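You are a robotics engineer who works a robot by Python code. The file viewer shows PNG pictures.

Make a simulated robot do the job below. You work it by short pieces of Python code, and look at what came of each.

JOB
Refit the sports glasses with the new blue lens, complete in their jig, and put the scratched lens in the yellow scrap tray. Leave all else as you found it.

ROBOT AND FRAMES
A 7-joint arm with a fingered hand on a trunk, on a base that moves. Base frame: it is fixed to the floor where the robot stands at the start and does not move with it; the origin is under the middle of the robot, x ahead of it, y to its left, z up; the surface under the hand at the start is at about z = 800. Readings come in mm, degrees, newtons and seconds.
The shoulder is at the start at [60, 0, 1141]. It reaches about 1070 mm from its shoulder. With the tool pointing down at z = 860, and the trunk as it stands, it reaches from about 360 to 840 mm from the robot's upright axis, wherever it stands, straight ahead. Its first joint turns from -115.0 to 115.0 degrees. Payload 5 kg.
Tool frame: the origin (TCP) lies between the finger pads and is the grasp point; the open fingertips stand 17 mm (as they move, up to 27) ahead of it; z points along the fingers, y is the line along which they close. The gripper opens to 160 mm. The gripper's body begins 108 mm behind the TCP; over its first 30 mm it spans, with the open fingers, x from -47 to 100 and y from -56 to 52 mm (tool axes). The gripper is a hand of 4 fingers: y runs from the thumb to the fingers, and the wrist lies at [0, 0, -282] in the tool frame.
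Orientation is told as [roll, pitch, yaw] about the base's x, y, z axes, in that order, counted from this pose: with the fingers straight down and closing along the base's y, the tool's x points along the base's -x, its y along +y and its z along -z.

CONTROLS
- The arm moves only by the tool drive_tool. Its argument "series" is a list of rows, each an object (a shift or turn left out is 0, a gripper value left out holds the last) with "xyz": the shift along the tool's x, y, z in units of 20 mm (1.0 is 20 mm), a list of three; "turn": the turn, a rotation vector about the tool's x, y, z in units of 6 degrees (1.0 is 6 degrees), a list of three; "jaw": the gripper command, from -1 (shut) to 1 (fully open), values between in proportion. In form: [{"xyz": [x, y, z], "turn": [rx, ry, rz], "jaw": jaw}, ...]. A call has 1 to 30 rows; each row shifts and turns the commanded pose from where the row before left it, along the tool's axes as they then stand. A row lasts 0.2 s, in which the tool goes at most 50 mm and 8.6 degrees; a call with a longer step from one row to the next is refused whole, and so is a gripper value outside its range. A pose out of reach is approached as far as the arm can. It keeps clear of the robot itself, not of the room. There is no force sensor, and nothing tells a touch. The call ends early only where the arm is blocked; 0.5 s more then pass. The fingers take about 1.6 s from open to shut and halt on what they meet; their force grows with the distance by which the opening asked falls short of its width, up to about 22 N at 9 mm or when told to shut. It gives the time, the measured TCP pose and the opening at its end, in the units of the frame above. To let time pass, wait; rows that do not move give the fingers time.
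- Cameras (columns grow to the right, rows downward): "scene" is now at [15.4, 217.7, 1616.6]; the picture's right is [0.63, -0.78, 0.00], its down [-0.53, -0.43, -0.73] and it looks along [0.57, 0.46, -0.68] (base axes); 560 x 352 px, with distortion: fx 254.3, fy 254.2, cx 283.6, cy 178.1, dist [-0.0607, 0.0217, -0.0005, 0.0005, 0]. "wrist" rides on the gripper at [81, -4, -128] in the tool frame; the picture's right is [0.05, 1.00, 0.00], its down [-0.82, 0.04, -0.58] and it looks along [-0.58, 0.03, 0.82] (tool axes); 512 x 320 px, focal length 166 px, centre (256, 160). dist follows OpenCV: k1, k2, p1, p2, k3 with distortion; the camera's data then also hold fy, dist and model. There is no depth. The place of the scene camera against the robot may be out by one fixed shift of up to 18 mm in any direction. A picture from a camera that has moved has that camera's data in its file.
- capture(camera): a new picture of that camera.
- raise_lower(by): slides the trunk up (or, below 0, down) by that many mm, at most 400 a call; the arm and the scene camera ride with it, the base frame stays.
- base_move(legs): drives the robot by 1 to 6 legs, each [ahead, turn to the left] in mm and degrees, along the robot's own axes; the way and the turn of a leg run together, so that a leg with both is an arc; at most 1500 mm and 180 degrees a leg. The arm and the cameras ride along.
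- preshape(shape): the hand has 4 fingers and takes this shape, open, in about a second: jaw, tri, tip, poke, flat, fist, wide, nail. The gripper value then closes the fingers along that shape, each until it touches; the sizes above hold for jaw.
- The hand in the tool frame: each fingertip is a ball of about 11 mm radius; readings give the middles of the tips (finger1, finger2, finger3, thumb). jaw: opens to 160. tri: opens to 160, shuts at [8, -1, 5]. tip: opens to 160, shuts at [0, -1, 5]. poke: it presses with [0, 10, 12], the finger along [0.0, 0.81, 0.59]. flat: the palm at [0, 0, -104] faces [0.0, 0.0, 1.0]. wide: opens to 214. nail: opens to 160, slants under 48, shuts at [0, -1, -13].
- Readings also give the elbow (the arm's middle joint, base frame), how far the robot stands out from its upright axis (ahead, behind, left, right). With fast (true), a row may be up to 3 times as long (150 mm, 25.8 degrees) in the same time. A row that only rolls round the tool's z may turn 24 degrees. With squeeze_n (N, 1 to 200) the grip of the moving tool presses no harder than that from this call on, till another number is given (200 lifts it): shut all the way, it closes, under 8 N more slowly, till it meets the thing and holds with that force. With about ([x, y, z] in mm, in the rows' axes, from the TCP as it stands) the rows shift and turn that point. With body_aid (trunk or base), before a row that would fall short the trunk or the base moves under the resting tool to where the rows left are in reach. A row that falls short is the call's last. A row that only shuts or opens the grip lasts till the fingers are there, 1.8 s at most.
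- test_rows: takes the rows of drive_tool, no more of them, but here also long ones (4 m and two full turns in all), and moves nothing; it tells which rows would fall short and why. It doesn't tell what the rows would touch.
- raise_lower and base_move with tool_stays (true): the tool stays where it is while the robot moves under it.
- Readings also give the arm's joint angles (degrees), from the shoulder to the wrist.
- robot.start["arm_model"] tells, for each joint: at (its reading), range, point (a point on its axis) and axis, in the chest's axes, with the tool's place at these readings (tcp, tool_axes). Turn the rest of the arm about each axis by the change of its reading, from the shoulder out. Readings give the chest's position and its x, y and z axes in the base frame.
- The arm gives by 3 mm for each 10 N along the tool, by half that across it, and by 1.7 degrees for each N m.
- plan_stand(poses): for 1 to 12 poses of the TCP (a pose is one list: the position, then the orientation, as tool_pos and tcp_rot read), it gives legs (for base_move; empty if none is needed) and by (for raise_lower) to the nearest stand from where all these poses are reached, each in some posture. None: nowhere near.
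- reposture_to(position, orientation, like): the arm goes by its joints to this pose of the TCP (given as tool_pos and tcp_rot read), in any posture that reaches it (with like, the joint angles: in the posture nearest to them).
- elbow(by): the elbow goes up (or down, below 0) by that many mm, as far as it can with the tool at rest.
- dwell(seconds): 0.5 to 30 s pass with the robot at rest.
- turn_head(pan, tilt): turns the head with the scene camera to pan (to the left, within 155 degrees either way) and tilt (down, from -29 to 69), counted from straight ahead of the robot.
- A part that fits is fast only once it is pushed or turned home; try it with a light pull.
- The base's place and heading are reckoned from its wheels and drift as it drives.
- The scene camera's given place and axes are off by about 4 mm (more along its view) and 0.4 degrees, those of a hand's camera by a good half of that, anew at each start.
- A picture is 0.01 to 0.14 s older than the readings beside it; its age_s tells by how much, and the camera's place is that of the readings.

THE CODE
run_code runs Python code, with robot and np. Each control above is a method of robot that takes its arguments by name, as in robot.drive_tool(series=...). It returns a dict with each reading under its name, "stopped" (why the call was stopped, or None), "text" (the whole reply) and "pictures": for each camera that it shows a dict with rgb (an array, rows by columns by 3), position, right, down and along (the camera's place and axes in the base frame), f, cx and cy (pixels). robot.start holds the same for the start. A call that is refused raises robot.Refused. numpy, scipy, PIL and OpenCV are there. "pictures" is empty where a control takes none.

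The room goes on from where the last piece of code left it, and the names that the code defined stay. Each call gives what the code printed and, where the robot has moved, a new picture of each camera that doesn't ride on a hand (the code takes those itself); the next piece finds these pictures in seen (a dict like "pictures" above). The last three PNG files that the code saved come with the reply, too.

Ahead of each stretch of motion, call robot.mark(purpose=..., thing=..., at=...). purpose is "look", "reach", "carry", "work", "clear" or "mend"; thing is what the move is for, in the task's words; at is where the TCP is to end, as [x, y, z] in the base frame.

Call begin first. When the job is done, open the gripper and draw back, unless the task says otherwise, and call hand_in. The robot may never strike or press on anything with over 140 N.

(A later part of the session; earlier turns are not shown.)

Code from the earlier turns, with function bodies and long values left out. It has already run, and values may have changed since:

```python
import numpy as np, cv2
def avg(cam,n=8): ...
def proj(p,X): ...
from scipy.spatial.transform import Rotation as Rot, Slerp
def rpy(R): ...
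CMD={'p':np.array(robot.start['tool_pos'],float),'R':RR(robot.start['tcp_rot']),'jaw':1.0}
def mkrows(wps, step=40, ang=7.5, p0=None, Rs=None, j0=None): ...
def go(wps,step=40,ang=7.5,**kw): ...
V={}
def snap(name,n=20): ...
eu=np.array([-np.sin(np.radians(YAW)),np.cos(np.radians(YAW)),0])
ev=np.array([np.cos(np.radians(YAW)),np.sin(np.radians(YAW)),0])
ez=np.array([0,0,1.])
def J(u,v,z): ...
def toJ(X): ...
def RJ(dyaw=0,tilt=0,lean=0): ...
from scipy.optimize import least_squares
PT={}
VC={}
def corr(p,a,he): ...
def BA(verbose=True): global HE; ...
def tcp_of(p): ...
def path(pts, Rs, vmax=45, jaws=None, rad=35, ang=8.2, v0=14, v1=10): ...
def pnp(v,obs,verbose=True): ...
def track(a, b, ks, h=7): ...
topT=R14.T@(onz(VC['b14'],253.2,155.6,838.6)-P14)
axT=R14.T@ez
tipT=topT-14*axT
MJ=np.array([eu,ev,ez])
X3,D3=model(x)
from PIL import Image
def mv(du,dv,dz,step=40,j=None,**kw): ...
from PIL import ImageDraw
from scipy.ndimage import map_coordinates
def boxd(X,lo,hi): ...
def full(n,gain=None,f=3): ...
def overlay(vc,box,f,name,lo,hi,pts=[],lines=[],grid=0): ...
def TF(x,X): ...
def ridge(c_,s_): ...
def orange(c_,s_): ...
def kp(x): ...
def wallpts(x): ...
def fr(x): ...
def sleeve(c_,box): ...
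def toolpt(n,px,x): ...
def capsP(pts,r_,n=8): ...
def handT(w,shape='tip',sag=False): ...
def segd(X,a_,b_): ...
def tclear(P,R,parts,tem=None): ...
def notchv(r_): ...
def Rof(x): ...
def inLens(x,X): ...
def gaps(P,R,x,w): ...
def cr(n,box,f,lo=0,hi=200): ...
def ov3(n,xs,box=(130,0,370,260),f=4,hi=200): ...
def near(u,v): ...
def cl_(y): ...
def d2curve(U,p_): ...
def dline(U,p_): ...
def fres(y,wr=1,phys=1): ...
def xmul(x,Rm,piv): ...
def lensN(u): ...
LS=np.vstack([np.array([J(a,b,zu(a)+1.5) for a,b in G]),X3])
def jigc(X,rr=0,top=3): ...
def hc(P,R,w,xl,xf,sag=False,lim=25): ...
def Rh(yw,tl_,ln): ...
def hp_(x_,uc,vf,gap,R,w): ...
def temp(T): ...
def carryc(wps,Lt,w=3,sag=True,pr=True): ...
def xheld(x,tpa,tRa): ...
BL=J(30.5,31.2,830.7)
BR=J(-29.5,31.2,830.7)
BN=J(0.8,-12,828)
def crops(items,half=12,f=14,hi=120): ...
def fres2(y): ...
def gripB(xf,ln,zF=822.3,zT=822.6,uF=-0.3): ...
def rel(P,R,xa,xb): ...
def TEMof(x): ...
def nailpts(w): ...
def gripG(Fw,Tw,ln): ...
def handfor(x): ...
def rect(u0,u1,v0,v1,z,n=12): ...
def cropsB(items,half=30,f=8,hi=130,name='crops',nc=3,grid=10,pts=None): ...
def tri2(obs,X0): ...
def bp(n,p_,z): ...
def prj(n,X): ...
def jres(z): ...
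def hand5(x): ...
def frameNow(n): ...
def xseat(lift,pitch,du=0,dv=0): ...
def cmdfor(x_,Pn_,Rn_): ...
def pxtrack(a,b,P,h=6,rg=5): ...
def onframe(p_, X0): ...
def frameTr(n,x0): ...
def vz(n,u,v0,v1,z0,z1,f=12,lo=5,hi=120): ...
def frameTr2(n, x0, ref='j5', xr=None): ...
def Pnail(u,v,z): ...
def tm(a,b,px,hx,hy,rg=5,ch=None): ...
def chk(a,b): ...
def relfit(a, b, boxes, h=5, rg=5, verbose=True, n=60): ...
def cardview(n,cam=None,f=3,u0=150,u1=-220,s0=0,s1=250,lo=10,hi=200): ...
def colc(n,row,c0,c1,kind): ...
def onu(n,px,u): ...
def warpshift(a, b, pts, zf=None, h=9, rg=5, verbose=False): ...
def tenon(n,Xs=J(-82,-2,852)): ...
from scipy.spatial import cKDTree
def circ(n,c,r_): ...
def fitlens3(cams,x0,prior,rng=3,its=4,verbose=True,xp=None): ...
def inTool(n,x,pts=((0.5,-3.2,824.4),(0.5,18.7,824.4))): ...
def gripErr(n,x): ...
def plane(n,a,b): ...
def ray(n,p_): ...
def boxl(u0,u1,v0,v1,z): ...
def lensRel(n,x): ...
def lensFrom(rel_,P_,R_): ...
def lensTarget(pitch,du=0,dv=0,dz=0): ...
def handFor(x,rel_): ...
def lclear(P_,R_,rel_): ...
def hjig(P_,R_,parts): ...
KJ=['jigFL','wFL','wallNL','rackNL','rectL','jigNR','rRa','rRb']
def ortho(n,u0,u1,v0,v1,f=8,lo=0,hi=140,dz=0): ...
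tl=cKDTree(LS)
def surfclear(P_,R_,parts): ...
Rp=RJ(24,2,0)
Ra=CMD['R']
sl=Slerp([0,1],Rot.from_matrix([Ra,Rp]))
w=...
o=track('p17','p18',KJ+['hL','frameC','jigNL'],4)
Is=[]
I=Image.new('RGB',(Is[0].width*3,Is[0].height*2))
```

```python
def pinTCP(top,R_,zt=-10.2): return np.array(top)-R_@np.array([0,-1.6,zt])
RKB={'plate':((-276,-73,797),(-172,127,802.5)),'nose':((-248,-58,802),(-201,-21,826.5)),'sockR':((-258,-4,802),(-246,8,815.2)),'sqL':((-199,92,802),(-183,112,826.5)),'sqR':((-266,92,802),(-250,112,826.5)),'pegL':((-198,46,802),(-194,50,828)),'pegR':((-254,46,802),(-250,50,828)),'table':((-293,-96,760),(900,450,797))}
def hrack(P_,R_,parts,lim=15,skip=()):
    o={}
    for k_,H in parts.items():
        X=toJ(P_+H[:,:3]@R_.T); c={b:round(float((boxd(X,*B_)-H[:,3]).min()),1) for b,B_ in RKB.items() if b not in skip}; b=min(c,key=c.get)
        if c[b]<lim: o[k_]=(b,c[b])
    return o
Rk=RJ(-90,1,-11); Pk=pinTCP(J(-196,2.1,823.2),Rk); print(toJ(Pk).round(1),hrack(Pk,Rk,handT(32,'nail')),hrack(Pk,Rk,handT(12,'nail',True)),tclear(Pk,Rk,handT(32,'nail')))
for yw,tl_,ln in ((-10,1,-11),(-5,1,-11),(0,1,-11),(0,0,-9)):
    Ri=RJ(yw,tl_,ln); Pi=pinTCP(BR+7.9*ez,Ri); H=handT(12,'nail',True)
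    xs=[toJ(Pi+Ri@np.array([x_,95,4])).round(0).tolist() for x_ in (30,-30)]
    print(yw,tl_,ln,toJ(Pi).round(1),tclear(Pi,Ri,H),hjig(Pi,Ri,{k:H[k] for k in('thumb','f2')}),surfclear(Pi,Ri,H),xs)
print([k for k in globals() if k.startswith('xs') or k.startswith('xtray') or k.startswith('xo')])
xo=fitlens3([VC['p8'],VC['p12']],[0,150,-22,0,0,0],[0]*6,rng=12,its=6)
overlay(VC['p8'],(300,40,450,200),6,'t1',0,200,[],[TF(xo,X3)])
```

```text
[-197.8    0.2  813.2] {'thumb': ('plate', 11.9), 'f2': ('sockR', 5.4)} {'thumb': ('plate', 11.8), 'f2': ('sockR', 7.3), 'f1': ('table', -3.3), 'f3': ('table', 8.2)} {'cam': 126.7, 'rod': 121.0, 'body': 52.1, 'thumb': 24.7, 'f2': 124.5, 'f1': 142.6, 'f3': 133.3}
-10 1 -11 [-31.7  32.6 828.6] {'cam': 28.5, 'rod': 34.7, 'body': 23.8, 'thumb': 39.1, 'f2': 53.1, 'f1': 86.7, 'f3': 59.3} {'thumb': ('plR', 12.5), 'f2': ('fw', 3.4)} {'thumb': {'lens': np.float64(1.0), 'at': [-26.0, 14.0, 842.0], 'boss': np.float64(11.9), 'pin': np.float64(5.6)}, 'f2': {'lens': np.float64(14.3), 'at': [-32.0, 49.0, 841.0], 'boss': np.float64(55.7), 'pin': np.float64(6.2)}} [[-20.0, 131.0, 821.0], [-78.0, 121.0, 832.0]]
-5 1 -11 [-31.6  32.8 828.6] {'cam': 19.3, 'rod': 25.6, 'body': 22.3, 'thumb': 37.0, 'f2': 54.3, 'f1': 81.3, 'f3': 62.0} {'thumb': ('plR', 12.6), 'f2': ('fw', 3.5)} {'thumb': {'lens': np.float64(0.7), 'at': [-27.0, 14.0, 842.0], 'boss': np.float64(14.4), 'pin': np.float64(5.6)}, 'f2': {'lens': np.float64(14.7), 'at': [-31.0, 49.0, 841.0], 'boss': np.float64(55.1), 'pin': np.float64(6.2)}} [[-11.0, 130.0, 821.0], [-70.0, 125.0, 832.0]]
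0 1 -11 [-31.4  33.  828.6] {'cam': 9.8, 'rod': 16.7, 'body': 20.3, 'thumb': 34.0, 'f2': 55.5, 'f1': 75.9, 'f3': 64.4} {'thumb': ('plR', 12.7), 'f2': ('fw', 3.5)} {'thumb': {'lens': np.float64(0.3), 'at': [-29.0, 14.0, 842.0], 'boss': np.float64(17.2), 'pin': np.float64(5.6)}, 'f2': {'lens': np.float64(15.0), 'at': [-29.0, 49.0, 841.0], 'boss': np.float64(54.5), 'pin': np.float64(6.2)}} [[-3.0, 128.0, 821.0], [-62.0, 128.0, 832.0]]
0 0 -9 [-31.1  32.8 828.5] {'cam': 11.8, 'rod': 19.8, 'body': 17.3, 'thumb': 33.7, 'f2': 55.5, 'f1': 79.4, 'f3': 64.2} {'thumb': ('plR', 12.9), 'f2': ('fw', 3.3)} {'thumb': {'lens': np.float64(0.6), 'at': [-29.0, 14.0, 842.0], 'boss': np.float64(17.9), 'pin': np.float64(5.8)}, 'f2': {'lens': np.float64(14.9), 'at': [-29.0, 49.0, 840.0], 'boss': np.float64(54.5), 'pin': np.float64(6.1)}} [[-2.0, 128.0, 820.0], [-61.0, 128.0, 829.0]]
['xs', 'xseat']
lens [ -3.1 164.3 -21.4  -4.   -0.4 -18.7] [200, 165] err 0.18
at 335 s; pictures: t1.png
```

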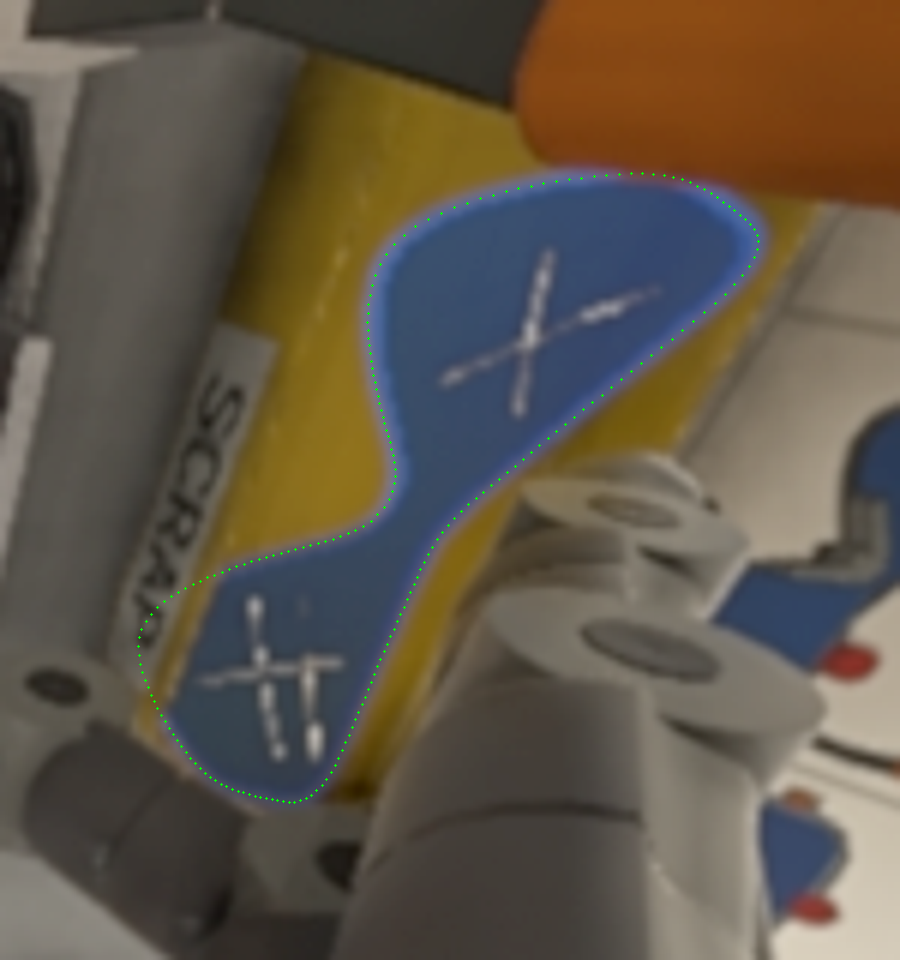

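```python
Rk=RJ(-90,1.5,-10); Pk=pinTCP(J(-196,2.1,823.2),Rk)
def chkpath(w,shape='nail',sag=False,ww=None):
    out=[]
    for P_,R_,j_,*_ in w:
        H=handT(ww or (j_+1)*80,shape,sag); c=tclear(P_,R_,H); k=min(c,key=c.get); out.append((toJ(P_).round(0).tolist(),round(rpy(R_)[2]+78),k,c[k]))
    return out
w=path([J(0,11,1012),J(-196,2,1012),Pk+22*ez],[(0.11,CMD['R']),(0.33,RJ(-12,2,-2)),(0.85,Rk)],vmax=42,jaws=[(0.1,10/80-1),(0.3,34/80-1),(1,34/80-1)],rad=28,v0=10,v1=7)
print(len(w)); [print(a) for a in chkpath(w)]
rows,_,_,_=mkrows(w,50,8.5); print(robot.test_rows(series=rows)['text'][:200])
```

```text
21
([-0.0, 11.0, 828.0], 24, 'cam', 10.8)
([-0.0, 11.0, 844.0], 24, 'cam', 10.8)
([-0.0, 11.0, 873.0], 24, 'cam', 13.9)
([-0.0, 11.0, 905.0], 16, 'cam', 34.0)
([-0.0, 11.0, 932.0], 8, 'body', 58.2)
([-0.0, 11.0, 959.0], 0, 'thumb', 63.6)
([-0.0, 11.0, 986.0], -9, 'thumb', 61.6)
([-13.0, 10.0, 1009.0], -16, 'f2', 64.3)
([-41.0, 9.0, 1012.0], -24, 'f2', 44.0)
([-70.0, 8.0, 1012.0], -32, 'thumb', 33.4)
([-100.0, 6.0, 1012.0], -40, 'thumb', 24.7)
([-129.0, 5.0, 1012.0], -48, 'thumb', 30.0)
([-158.0, 4.0, 1012.0], -56, 'thumb', 38.9)
([-186.0, 2.0, 1007.0], -64, 'thumb', 49.8)
([-196.0, 2.0, 981.0], -73, 'thumb', 42.0)
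([-197.0, 1.0, 952.0], -81, 'thumb', 26.0)
([-197.0, 1.0, 923.0], -89, 'thumb', 22.1)
([-197.0, 1.0, 881.0], -90, 'thumb', 23.1)
([-198.0, 1.0, 855.0], -90, 'thumb', 23.3)
([-198.0, 0.0, 840.0], -90, 'thumb', 23.4)
([-198.0, 0.0, 835.0], -90, 'thumb', 23.4)
every row is in reach
fingertips at the last pose, as now bent (base frame): [[527.0, 35.0, 849.0], [474.0, 136.0, 849.0], [469.0, 23.0, 859.0], [468.0, 168.0, 851.0]]
at 335 s; pictures: scene
```

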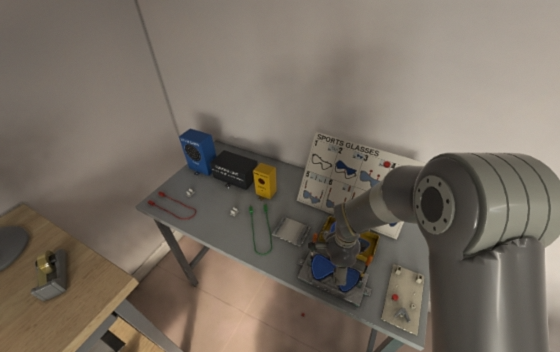

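```python
robot.mark(purpose="reach",thing="red pin in the rack",at=[float(a) for a in Pk])
r=go(w,ang=8.5)
snap('q1',20); VC['q1']=corr(V['q1'],np.zeros(6),HE); full('q1')
KR=['rRa','rRb','rLb','rackNR','pegR','rackNL','rackFL','sockR','rectL','rectR']
o=track('b17','q1',KR,3); print(o)
P_,R_=pnp('q1',o)
V['sq1']=avg('scene',12)
def pinring(top,ax=ez,h=7.9,r_=8.6):
    a=np.cross(ax,ev); a/=np.linalg.norm(a); b=np.cross(ax,a); t=np.linspace(0,2*np.pi,40)
    C=r_*(np.cos(t)[:,None]*a+np.sin(t)[:,None]*b); return [np.array(top)+C,np.array(top)-h*ax+C]
overlay(VC['q1'],(206,100,306,190),10,'t1',0,200,[J(-196,2.1,823.2)],pinring(J(-196,2.1,823.2)),grid=5)
```

```text
t 339.6 pos [469.8, 149.3, 835.8] rot [1.5, -10.0, -168.1] w 31.2 stop None | cmd [468.6 149.6 835.2] [   1.5  -10.  -168.3]
  tips [[29.6, 124.2, -15.3], [0.6, 28.3, -11.0], [-30.0, 125.1, -14.2], [0.1, -28.3, -13.5]] q [-36.1, 36.5, -19.0, 115.1, 4.2, 48.2, 71.4] chest [0.6, 0.4, 1139.4]
std 3.288434670234514
q1 cam [566.8 177.6 948.6] in tool [  79.6   -4.3 -128.7]
{'rRa': (np.float64(362.77), np.float64(19.94)), 'rRb': (np.float64(374.23), np.float64(20.82)), 'rLb': (np.float64(257.26), np.float64(12.05)), 'rackNR': (np.float64(308.32), np.float64(176.26)), 'rackNL': (np.float64(234.22), np.float64(173.54)), 'rectR': (np.float64(375.12), np.float64(7.84))}
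q1 tcp [-197.3    1.   836.6] act-cmd [0.5 0.7 1.4] rms 0.74
std 0.738635534334111
at 340 s; pictures: scene, full.png, t1.png
```

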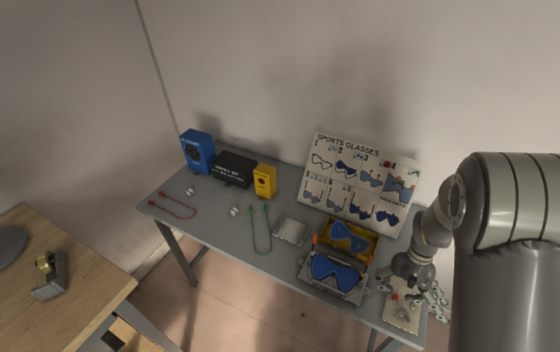

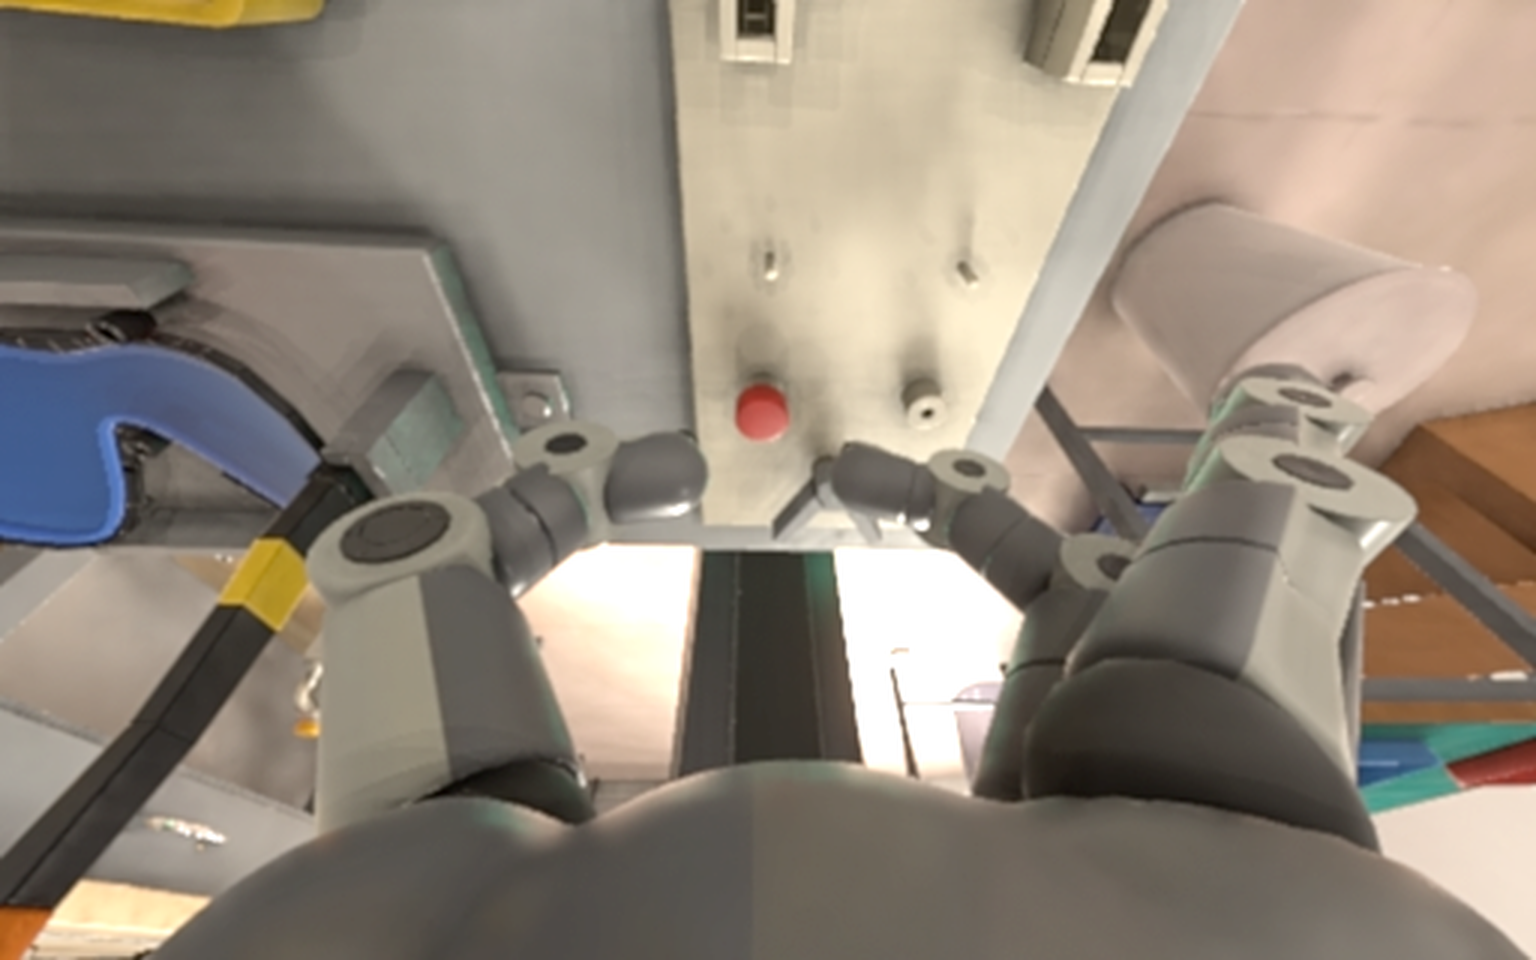

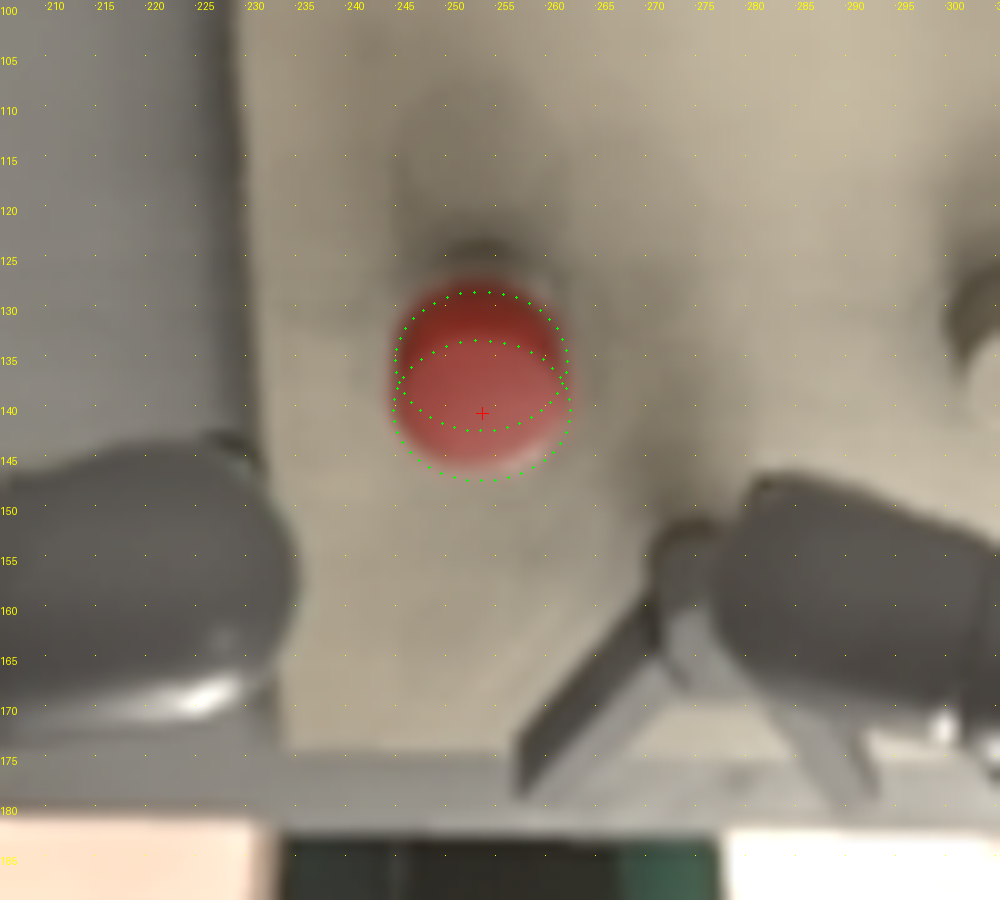

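```python
from scipy.spatial import ConvexHull
def redmask(n):
    a=V[n]['rgb'].astype(float); return (a[...,0]-0.5*(a[...,1]+a[...,2]))/(a.sum(2)/3+8)
def pinedge(n,c0,thr=None,rad=16):
    M=redmask(n); t=np.linspace(0,2*np.pi,48,endpoint=False); s=np.arange(2,rad,.1); E=[]
    for a in t:
        p_=np.array(c0)+s[:,None]*[np.cos(a),np.sin(a)]; m=map_coordinates(M,[p_[:,1],p_[:,0]],order=1)
        g=-(m[10:]-m[:-10]); j=g.argmax(); E.append(p_[j+5])
    return np.array(E)
def hullres(n,top,ax,E,h=7.9,r_=8.6):
    U=proj(VC[n],np.vstack(pinring(top,ax,h,r_))); H=ConvexHull(U); return (E@H.equations[:,:2].T+H.equations[:,2]).max(1)
def fitpin(n,top0,ax=ez,fixz=True,sel=None,r_=8.6,verbose=True):
    top=np.array(top0,float)
    for it in range(2):
        E=pinedge(n,prj(n,top-4*ax))
        if sel is not None: E=E[sel(E-prj(n,top-4*ax))]
        s=least_squares(lambda y:np.r_[hullres(n,top+y[0]*eu+y[1]*ev+y[2]*ez,ax,E,r_=r_+y[3]),y[2]*(30 if fixz else 0.02),y[3]*(0.2 if fixz else 30)],np.zeros(4),loss='soft_l1',f_scale=0.3,diff_step=None,x_scale=1)
        top=top+s.x[0]*eu+s.x[1]*ev+s.x[2]*ez
    P_,R_=tcp_of(VC[n])
    if verbose: print(n,'pin top',toJ(top).round(1),'r',round(r_+s.x[3],2),'in tool',((top-P_)@R_).round(1),'err',np.median(abs(s.fun)).round(2))
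    return top
t1=fitpin('q1',J(-196,3,823.2))
P1,R1=tcp_of(VC['q1']); d=pinTCP(t1,R1)-P1; print((MJ@d).round(1))
Pn=CMD['p']+d
r=go([(Pn+9*ez,Rk,None,8),(Pn,Rk,None,3.5)])
snap('q2',20); VC['q2']=corr(V['q2'],np.zeros(6),HE)
o=track('q1','q2',['rackNR','rackNL','pegR','sockR','rLb','rRa','jigFR','sockA'],4); print(list(o))
P_,R_=pnp('q2',o)
t2=fitpin('q2',t1); fitpin('q2',t1,fixz=False,r_=8.75); fitpin('q1',t1,fixz=False,r_=8.75)
overlay(VC['q2'],(206,115,306,190),10,'t1',0,200,[t2],pinring(t2),grid=5)
```

```text
q1 pin top [-195.7    3.5  823.2] r 7.83 in tool [ 4.7 -2.  12.7] err 0.2
[ -0.3   0.7 -23.4]
t 341.1 pos [470.4, 148.9, 813.2] rot [1.5, -9.9, -168.1] w 31.2 stop None | cmd [469.3 149.5 811.8] [   1.5  -10.  -168.3]
  tips [[29.6, 124.2, -15.3], [0.6, 28.3, -11.0], [-30.0, 125.1, -14.2], [0.1, -28.3, -13.5]] q [-35.2, 39.4, -17.9, 114.6, 6.2, 45.4, 71.3] chest [0.6, 0.4, 1139.4]
std 3.8515411745090393
q2 cam [568.5 178.1 924.6] in tool [  81.3   -5.  -127.5]
['rackNR', 'rackNL', 'pegR', 'rLb', 'rRa', 'jigFR']
q2 tcp [-196.9    1.8  812.6] act-cmd [1.2 0.7 0.8] rms 0.26
q2 pin top [-195.6    3.5  823.2] r 8.0 in tool [ -0.1  -1.  -10.7] err 0.28
q2 pin top [-196.1   -3.9  815.4] r 8.75 in tool [-6.1 -0.8 -1.7] err 0.29
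q1 pin top [-196.3   -6.5  810. ] r 8.75 in tool [-2.9 -1.8 27.4] err 0.19
at 341 s; pictures: scene, t1.png
```

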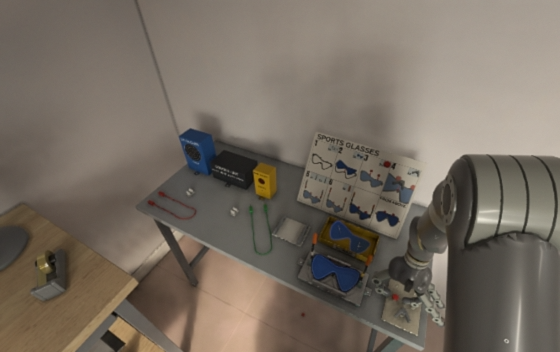

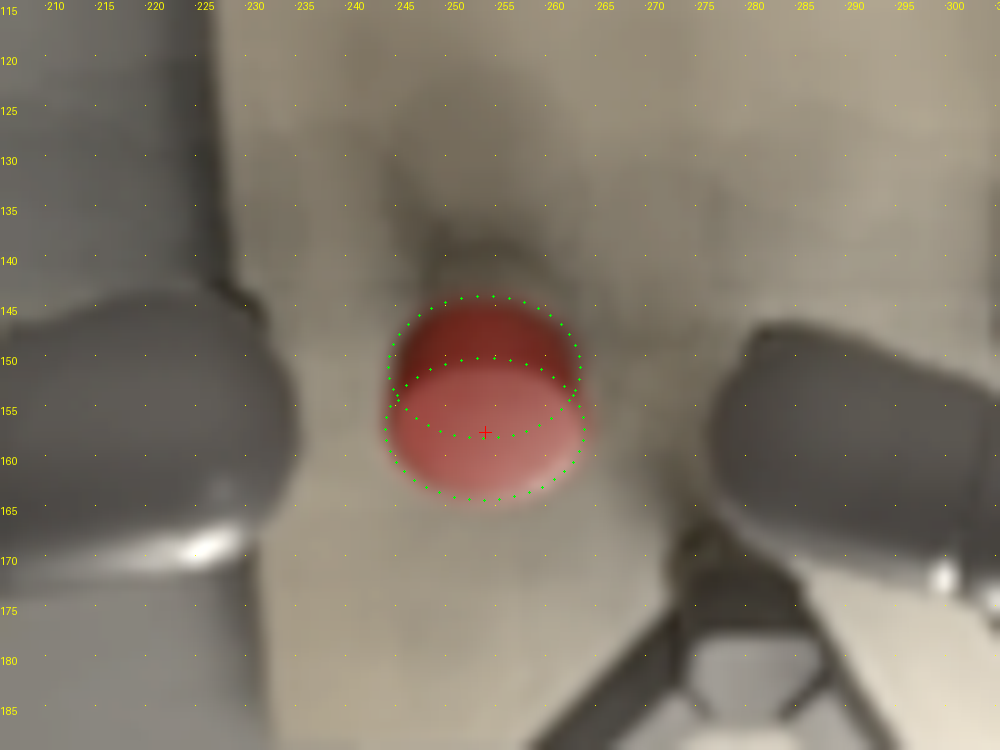

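```python
p=CMD['p'].copy(); R_=CMD['R']
r=go([(p-0.3*eu,R_,26/80-1),(p-0.3*eu,R_,20/80-1),(p-0.3*eu,R_,-1)],squeeze_n=16)
snap('q3',12)
robot.mark(purpose="carry",thing="red pin into the frame's right hole",at=[float(a) for a in J(-31.5,33,828.5)])
r=go([(p-0.3*eu+8*ez,R_,None,2.7),(p-0.3*eu+24*ez,R_,None,8)])
snap('q4',24); VC['q4']=corr(V['q4'],np.zeros(6),HE)
o=track('q1','q4',['rackNR','rackNL','pegR','sockR','rLb','rRa','jigFR','sockA'],4); P_,R_=pnp('q4',o)
Is=[]
for n in ('q2','q3','q4'):
    I=cr(n,(226,132,286,177),10,0,200); ImageDraw.Draw(I).text((5,5),n,fill=(255,0,0)); Is.append(I)
I=Image.new('RGB',(Is[0].width*3,Is[0].height)); [I.paste(a,(i*a.width,0)) for i,a in enumerate(Is)]; I.save('/tmp/crops.png')
P2,R2=tcp_of(VC['q2']); T2=(t2-P2)@R2; A2=ez@R2
t4=P_+R_@(T2+[0,-0.8,0]); overlay(VC['q4'],(226,127,286,177),16,'t1',0,200,[t4,t4-14*R_@A2],pinring(t4,R_@A2),grid=5)
```

```text
t 343.4 pos [470.5, 148.8, 813.3] rot [1.5, -9.9, -168.1] w 10.7 stop None | cmd [469.4 149.2 811.8] [   1.5  -10.  -168.3]
  tips [[30.6, 110.4, -4.1], [-0.3, 14.9, -12.1], [-30.0, 111.5, -4.0], [0.1, -19.0, -14.4]] q [-35.2, 39.4, -17.9, 114.6, 6.2, 45.3, 71.3] chest [0.6, 0.4, 1139.3]
std 2.762832205747887
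q3 cam [568.6 178.  924.7] in tool [  81.3   -5.  -127.5]
t 344.9 pos [470.4, 149.5, 837.4] rot [1.5, -9.9, -168.1] w 10.0 stop None | cmd [469.4 149.2 835.8] [   1.5  -10.  -168.3]
  tips [[30.1, 94.5, 3.3], [-0.3, 14.9, -12.1], [-30.5, 96.8, 3.7], [0.1, -19.5, -14.1]] q [-36.2, 36.5, -19.1, 115.1, 4.3, 48.1, 71.4] chest [0.7, 0.4, 1139.3]
std 3.601397479790275
q4 cam [567.  178.8 948.1] in tool [  80.    -5.4 -126.5]
q4 tcp [-197.3    1.4  836.6] act-cmd [1.1 0.3 0.8] rms 0.14
at 345 s; pictures: scene, crops.png, t1.png
```

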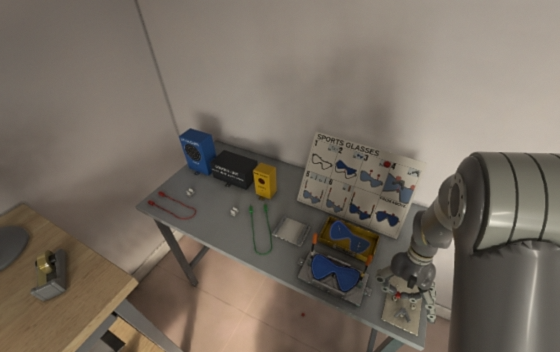

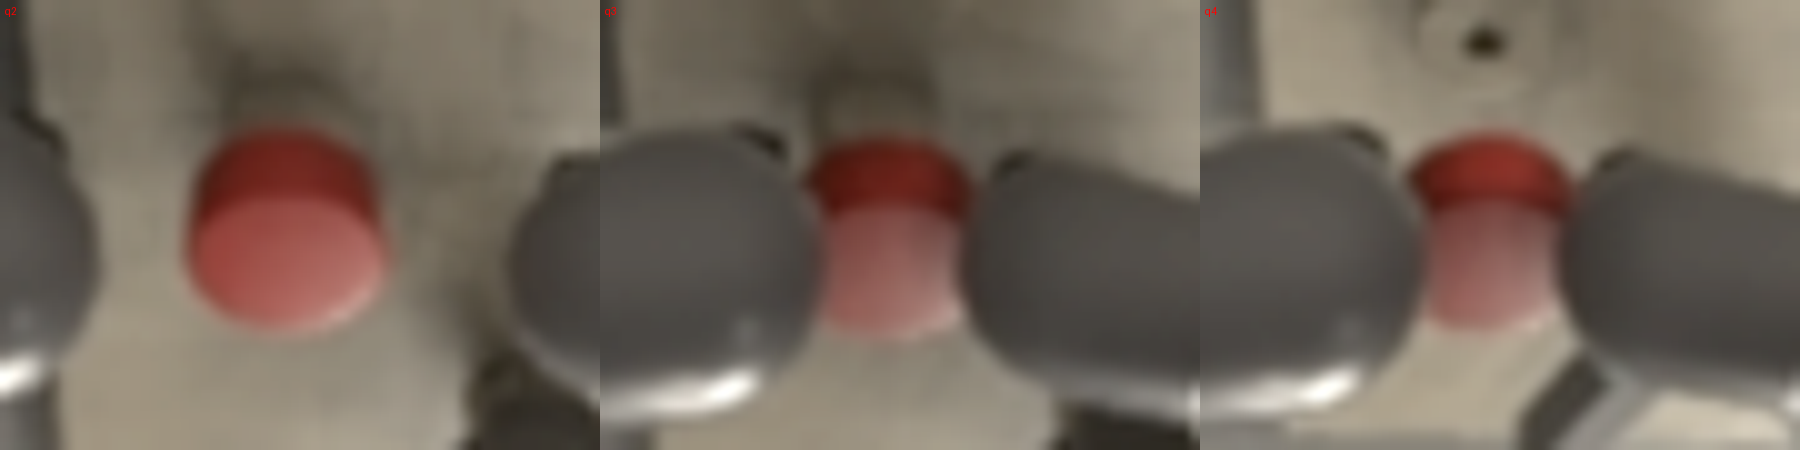

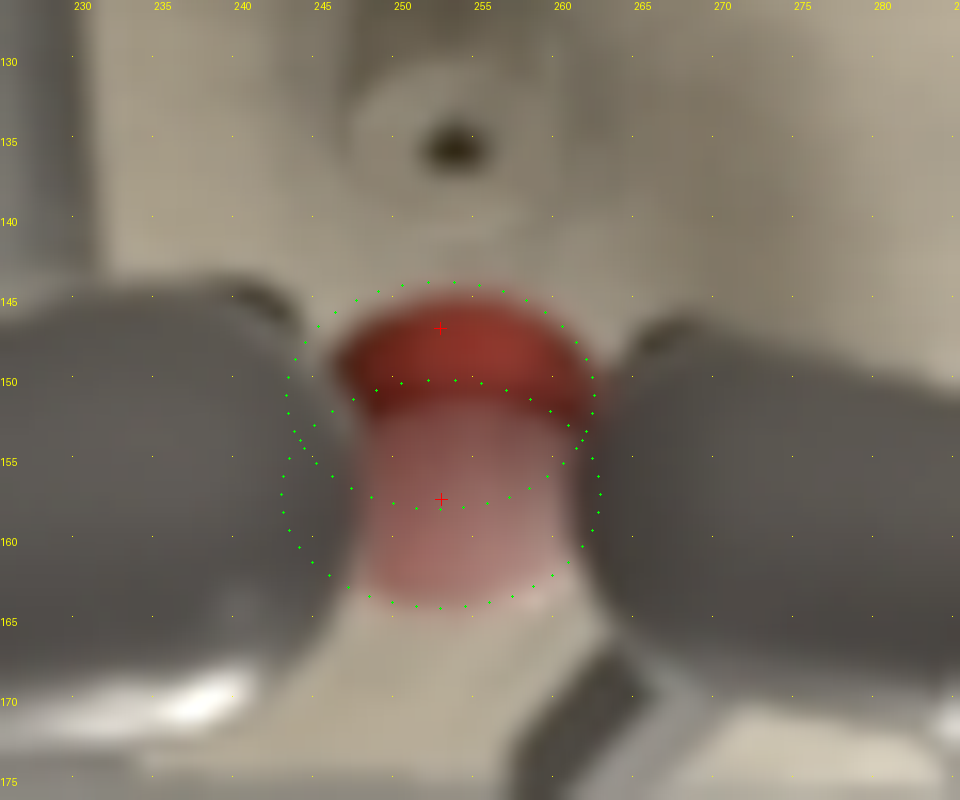

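```python
def pinarcs(n,cols,r0,verbose=False):
    im=V[n]['rgb'].astype(float); im=im/np.percentile(im[130:175,235:275],90); Rr=im[...,0]-im[...,1]; G=im[...,1]; out=[[],[],[]]
    s=np.arange(-3.5,3.51,.05)
    for c in cols:
        for k,(F,sg) in enumerate(((G,-1),(G,1),(Rr,-1))):
            y=r0[k](c)+s; m=map_coordinates(F,[y,np.full_like(y,c)],order=3); g=sg*np.gradient(m); wv=np.clip(g-0.6*g.max(),0,None); out[k].append((c,(wv*y).sum()/wv.sum()))
    return [np.array(o) for o in out]
def arcmodel(n,T,A,r_,h):
    P_,R_=tcp_of(VC[n]); top=P_+R_@T; ax=R_@A; a=np.cross(ax,R_[:,1]); a/=np.linalg.norm(a); a*=np.sign(a@R_[:,0]); b=np.cross(ax,a); t=np.linspace(-1.45,1.45,41)
    C=r_*(np.cos(t)[:,None]*a+np.sin(t)[:,None]*b); out=[]
    for X in (top-h*ax+C,top+C,top-C):
        U=proj(VC[n],X); i=np.argsort(U[:,0]); out.append(lambda c,U=U[i]:np.interp(c,U[:,0],U[:,1]))
    return out
def fitarcs(n,T,A,r_,h,cols,free='TA'):
    E=pinarcs(n,cols,arcmodel(n,T,A,r_,h))
    def un(y):
        A_=Rot.from_rotvec(np.radians([y[2],y[3],0])).apply(A); return T+[y[0],y[1],0],A_,r_+y[4],h+y[5]
    pr=np.array([0,0,.02,.02,50,50]) if free=='TA' else np.array([0,0,50,50,0,0])
    s=least_squares(lambda y:np.r_[np.concatenate([m(e[:,0])-e[:,1] for m,e in zip(arcmodel(n,*un(y)),E)]),y*pr],np.zeros(6),loss='soft_l1',f_scale=0.15,diff_step=None)
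    T_,A_,rr,hh=un(s.x); print(n,'top',T_.round(2),'turn',s.x[2:4].round(1),'r,h',round(rr,2),round(hh,2),'tip',(T_-14*A_).round(2),'rms',np.sqrt((s.fun**2).mean()).round(2)); return T_,A_,rr,hh
VC['q3']=corr(V['q3'],np.zeros(6),HE)
cols=np.arange(249,259.1,.5)
Tq,Aq,rq,hq=fitarcs('q2',T2,A2,8.4,7.9,cols,'rh')
fitarcs('q2',Tq,Aq,rq,hq,cols)
fitarcs('q3',Tq,Aq,rq,hq,cols); T4,A4,_,_=fitarcs('q4',Tq,Aq,rq,hq,cols)
print('axis in jig',(MJ@R_@A4).round(3))
```

```text
q2 top [ -0.58  -0.94 -10.74] turn [-0.  0.] r,h 8.08 8.62 tip [ 1.83 -1.29  3.04] rms 0.1
q2 top [ -0.58  -0.95 -10.74] turn [-0.5  0.1] r,h 8.08 8.62 tip [ 1.85 -1.17  3.04] rms 0.1
q3 top [ -1.44  -0.96 -10.74] turn [ 1.  -0.1] r,h 8.08 8.62 tip [ 0.94 -1.55  3.04] rms 0.16
q4 top [ -1.    -0.77 -10.74] turn [0.7 0.7] r,h 8.08 8.62 tip [ 1.58 -1.29  3.01] rms 0.14
axis in jig [-0.011 -0.014  1.   ]
at 345 s; pictures: none, as the robot has not moved
```

```python
Ri=RJ(-2,1.5,-10)
def pinHand(hole,R_,T,A,up): return np.array(hole)+up*ez-R_@(T-hq*A)     # underside of the head this far over the boss
Pi=pinHand(BR,Ri,T4,A4,0); print(toJ(Pi).round(1))
Ph=Pi+18*ez
w=path([J(-188,72,878),J(-45,72,878),Ph+8*ez+2*ev,Ph],[(0.2,CMD['R']),(0.5,RJ(-72,1.5,-10)),(0.9,Ri)],vmax=34,rad=35,v0=10,v1=6)
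print(len(w))
for a,(P_,R_,_,_) in zip(chkpath(w,sag=True,ww=12),w):
    H=handT(12,'nail',True); print(a,hjig(P_,R_,H),hrack(P_,R_,H))
rows,_,_,_=mkrows(w,50,8.5); print(robot.test_rows(series=rows)['text'][:100])
```

```text
[-30.5  32.3 828.6]
17
([-197.0, 10.0, 841.0], -90, 'thumb', 33.1) {} {}
([-195.0, 24.0, 850.0], -90, 'thumb', 38.6) {} {}
([-191.0, 49.0, 864.0], -89, 'thumb', 52.7) {} {}
([-170.0, 70.0, 877.0], -82, 'thumb', 53.9) {} {}
([-136.0, 72.0, 878.0], -74, 'body', 38.7) {} {}
([-119.0, 72.0, 878.0], -66, 'body', 31.1) {} {}
([-108.0, 72.0, 878.0], -58, 'body', 26.8) {} {}
([-97.0, 72.0, 878.0], -51, 'body', 24.4) {} {}
([-85.0, 72.0, 878.0], -43, 'body', 23.7) {} {}
([-74.0, 72.0, 878.0], -35, 'body', 24.3) {} {}
([-62.0, 70.0, 877.0], -28, 'body', 25.4) {} {}
([-52.0, 67.0, 875.0], -20, 'body', 25.9) {} {}
([-42.0, 60.0, 871.0], -12, 'body', 24.6) {} {}
([-37.0, 52.0, 865.0], -4, 'body', 20.8) {'f1': ('tray', 20.2)} {}
([-32.0, 38.0, 856.0], -2, 'cam', 17.6) {'f1': ('tray', 10.7), 'f3': ('tray', 21.1)} {}
([-31.0, 33.0, 847.0], -2, 'cam', 12.0) {'f2': ('fw', 21.3), 'f1': ('tray', 2.2), 'f3': ('tray', 12.7)} {}
([-31.0, 32.0, 847.0], -2, 'cam', 11.8) {'f2': ('fw', 20.5), 'f1': ('tray', 1.4), 'f3': ('tray', 11.8)} {}
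every row is in reach
fingertips at the last pose, as now bent (base frame): [[553.0, 365.0, 842.0],
at 345 s; pictures: scene
```

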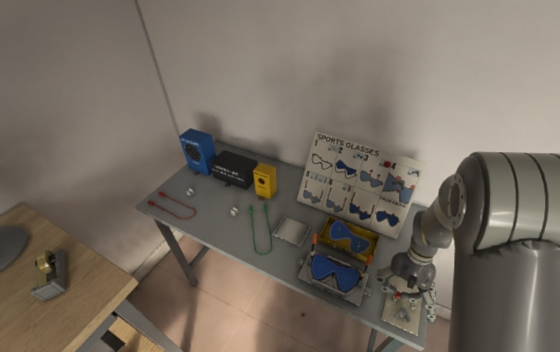

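```python
r=go(w,ang=8.5)
snap('q5',24); VC['q5']=corr(V['q5'],np.zeros(6),HE); full('q5')
T5,A5,_,_=fitarcs('q5',T4,A4,rq,hq,cols)
xl5=fitlens3([VC['q5']],np.zeros(6),[0]*6)
P_,R_=tcp_of(VC['q5'])
overlay(VC['q5'],(216,115,296,180),14,'t1',0,150,[BR,P_+R_@(T5-14*A5)],[X3],grid=5)
```

```text
t 348.6 pos [465.1, 321.3, 849.4] rot [1.8, -10.0, -80.1] w 9.9 stop None | cmd [465.1 320.  846.6] [  1.5 -10.  -80.3]
  tips [[30.1, 94.5, 3.3], [0.2, 13.9, -12.4], [-30.5, 96.8, 3.7], [0.1, -19.5, -14.1]] q [-46.2, 38.3, -3.5, 105.6, -23.3, 47.6, 29.6] chest [0.6, 0.5, 1139.4]
std 2.9751800620656192
q5 cam [439.2 419.9 960. ] in tool [  80.8   -4.6 -126.8]
q5 top [ -0.7   -1.58 -10.74] turn [3.6 0.8] r,h 8.08 8.62 tip [ 2.08 -2.94  2.91] rms 0.27
lens [ 0.6 -0.8 -0.7 -0.1 -0.4  0. ] [156] err 0.16
at 349 s; pictures: scene, full.png, t1.png
```

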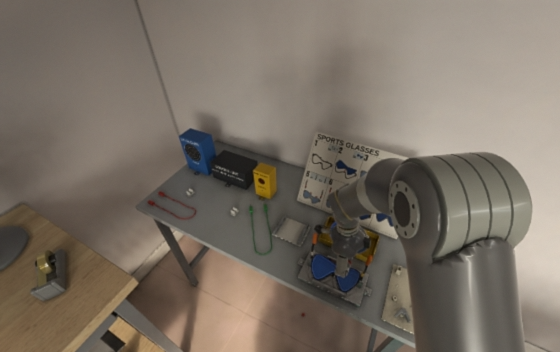

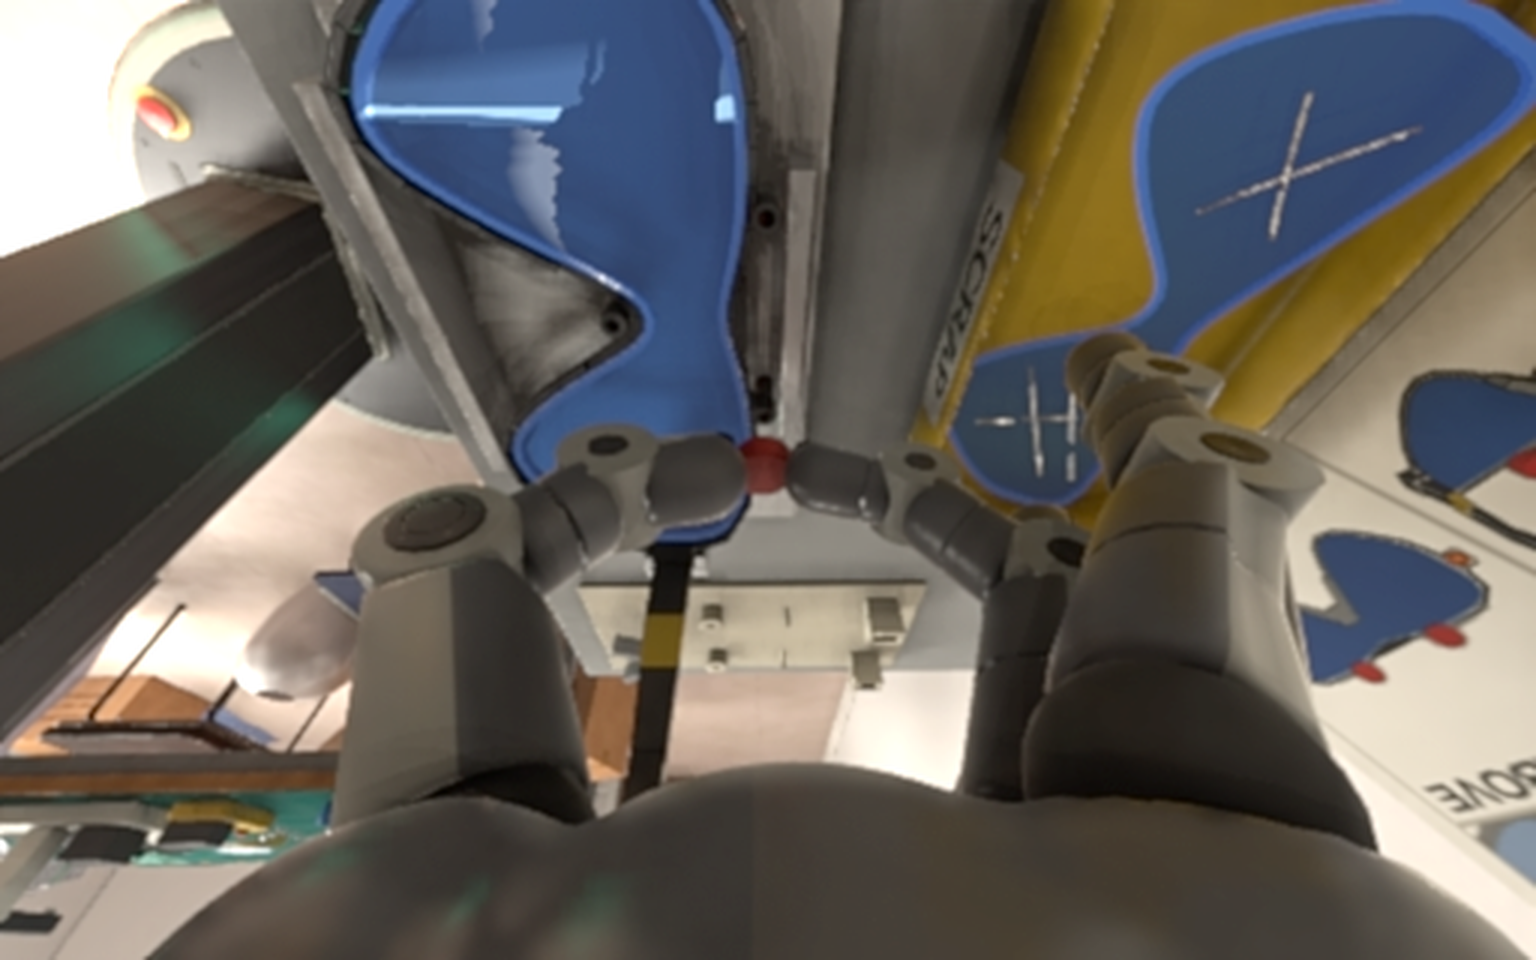

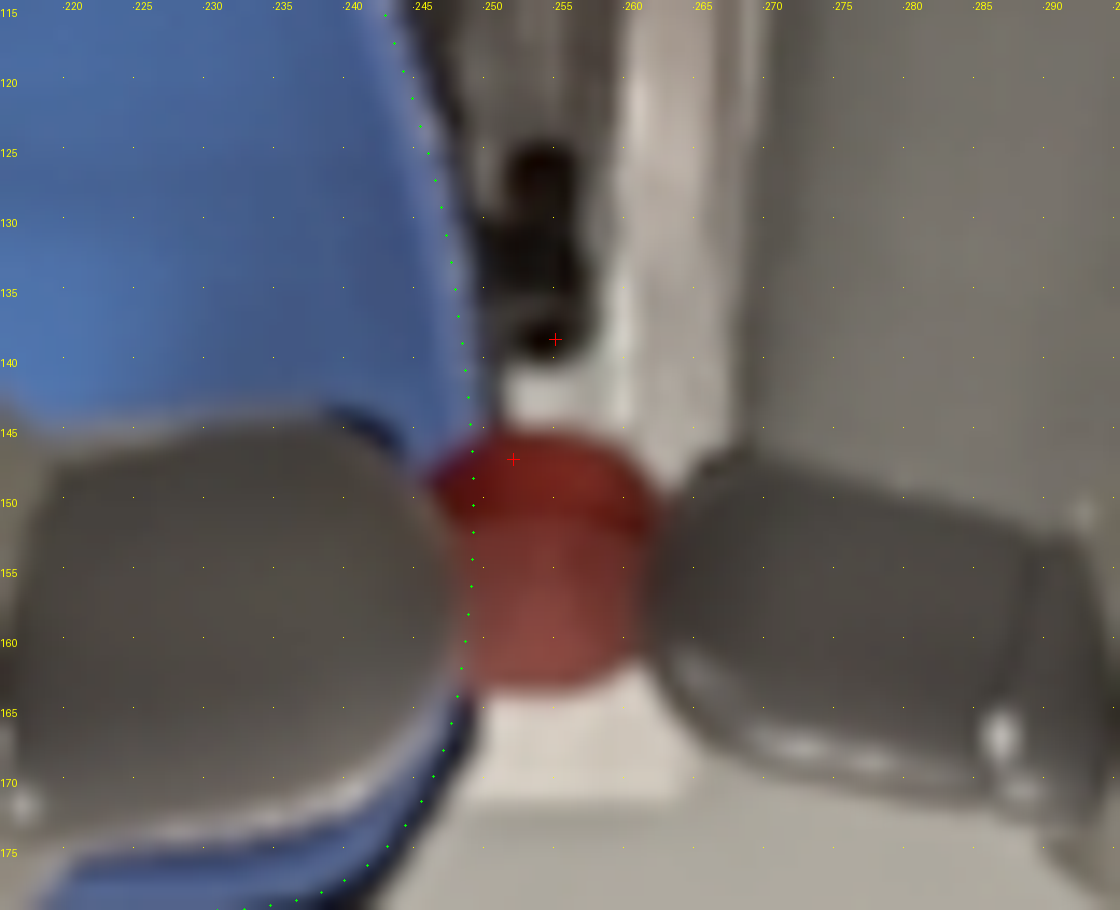

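```python
crops([('q5',X) for X in (BL,BR,BN,PT['wFL'],PT['wallNL'])],half=8,f=20,hi=80)
for nm,px,hx,hy in (('pin mid',(254.5,151),4,3),('thumb',(238,160),7,8),('finger',(268,158),7,8)): print(nm,tm('q4','q5',px,hx,hy,2))
T5,A5,_,_=fitarcs('q5',T4,A4,rq,hq,np.arange(251.5,259.1,.5)); fitarcs('q4',T4,A4,rq,hq,np.arange(251.5,259.1,.5))
def darkc(n,p0,rad=2.6):
    g=V[n]['rgb'].astype(float).mean(2); p_=np.array(p0,float)
    for it in range(5):
        s=np.arange(-rad,rad+.01,.1); X,Y=np.meshgrid(p_[0]+s,p_[1]+s); m=map_coordinates(g,[Y,X],order=3); msk=np.hypot(X-p_[0],Y-p_[1])<rad
        wv=np.clip(np.percentile(m[msk],35)-m,0,None)*msk; p_=np.array([(wv*X).sum(),(wv*Y).sum()])/wv.sum()
    return p_
for X in (BL,BR,BN): print(prj('q5',X).round(1),darkc('q5',prj('q5',X)-[1,0]).round(1))
```

```text
pin mid (array([ 0.  , -0.25]), 0.895)
thumb (array([-0.375, -0.5  ]), 0.607)
finger (array([-0.375,  0.   ]), 0.852)
q5 top [ -0.68  -1.5  -10.74] turn [4.1 1.3] r,h 8.08 8.62 tip [ 2.22 -2.99  2.87] rms 0.19
q4 top [ -0.97  -0.76 -10.74] turn [-1.   0.3] r,h 8.08 8.62 tip [ 1.69 -1.04  3.  ] rms 0.11
[256.3  73.2] [255.8  72.5]
[255.2 138.7] [254.4 138.6]
[205.4 108.7] [203.7 108.2]
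at 349 s; pictures: tmp.png, crops.png
```

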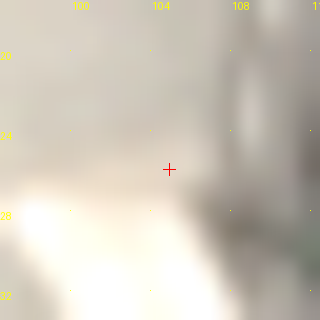

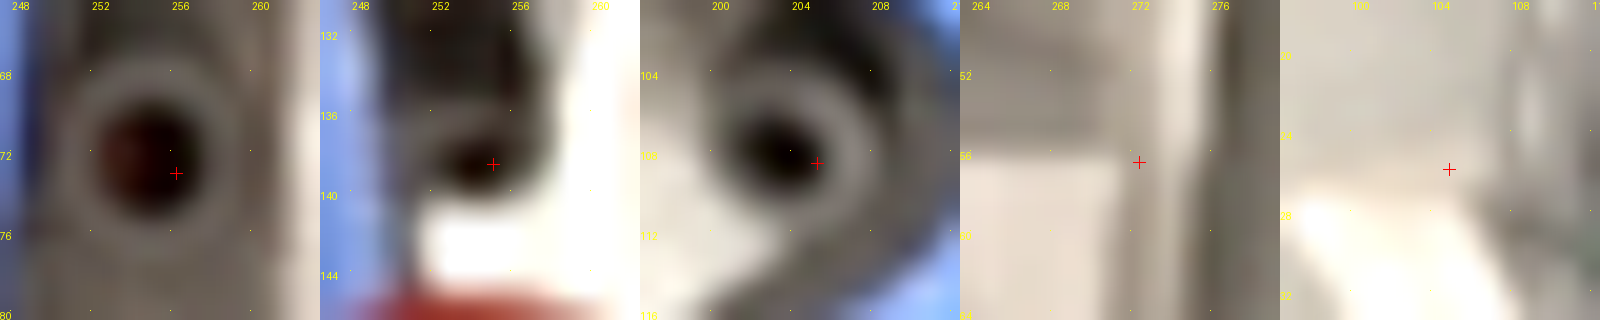

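```python
PT['hL']=BL.copy(); PT['hR']=BR.copy(); PT['hN']=BN.copy()
P_,R_=pnp('q5',{'hL':(255.0,72.3),'hR':(254.3,138.5),'hN':(203.8,108.2),'wFL':(271.4,56.3)})
fitlens3([VC['q5']],np.zeros(6),[0]*6)
holeR=bp('q5',np.array((254.3,138.5)),830.7); print(toJ(holeR).round(2))
T5=np.array([-0.9,-1.0,-10.74]); A5=A4; tip5=T5-14*A5
def tipErr(n,hole,T,A):
    P_,R_=tcp_of(VC[n]); tip=P_+R_@(T-14.3*A); e=MJ@(tip-hole); print(n,'tip - hole',e.round(2),'axis',(MJ@R_@A).round(3)); return e
e=tipErr('q5',holeR,T5,A5)
Pn=CMD['p']-e[0]*eu-e[1]*ev-(e[2]-2.2)*ez
r=go([(Pn+4*ez,Ri,None,5),(Pn,Ri,None,2)])
snap('q6',24); VC['q6']=corr(V['q6'],np.zeros(6),HE)
KF=['hL','hN','wFL','wallNL','k_scr','k_scrap','k_wall']
o=track('q5','q6',KF,4); print(list(o)); pnp('q6',o); fitlens3([VC['q6']],np.zeros(6),[0]*6)
e=tipErr('q6',holeR,T5,A5)
P_,R_=tcp_of(VC['q6']); overlay(VC['q6'],(226,125,286,175),14,'t1',0,150,[holeR,P_+R_@tip5],[X3],grid=5)
```

```text
q5 tcp [-30.8  32.  847.5] act-cmd [-0.3 -0.3  0.9] rms 0.19
lens [ 0.1  0.1 -1.  -0.1 -0.4  0.1] [156] err 0.16
[-29.5  31.3 830.7]
q5 tip - hole [-0.13 -0.69 13.18] axis [-0.011  0.009  1.   ]
t 349.7 pos [466.3, 321.3, 836.8] rot [1.7, -10.0, -80.2] w 9.9 stop None | cmd [465.7 320.2 835.6] [  1.5 -10.  -80.3]
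  tips [[30.1, 94.5, 3.3], [0.2, 13.9, -12.4], [-30.5, 96.8, 3.7], [0.1, -19.5, -14.1]] q [-46.2, 39.6, -3.6, 105.3, -23.0, 46.3, 30.2] chest [0.6, 0.5, 1139.3]
std 2.822980722227138
q6 cam [441.  419.6 947. ] in tool [  80.5   -4.5 -126.3]
['hL', 'hN', 'wFL', 'wallNL', 'k_scrap', 'k_wall']
q6 tcp [-30.7  33.6 836.7] act-cmd [-0.3  0.6  1.1] rms 0.15
lens [-0.   0.2 -0.6 -0.5 -0.2  0.1] [163] err 0.16
q6 tip - hole [-0.03  0.95  2.38] axis [-0.012  0.009  1.   ]
at 350 s; pictures: scene, t1.png
```

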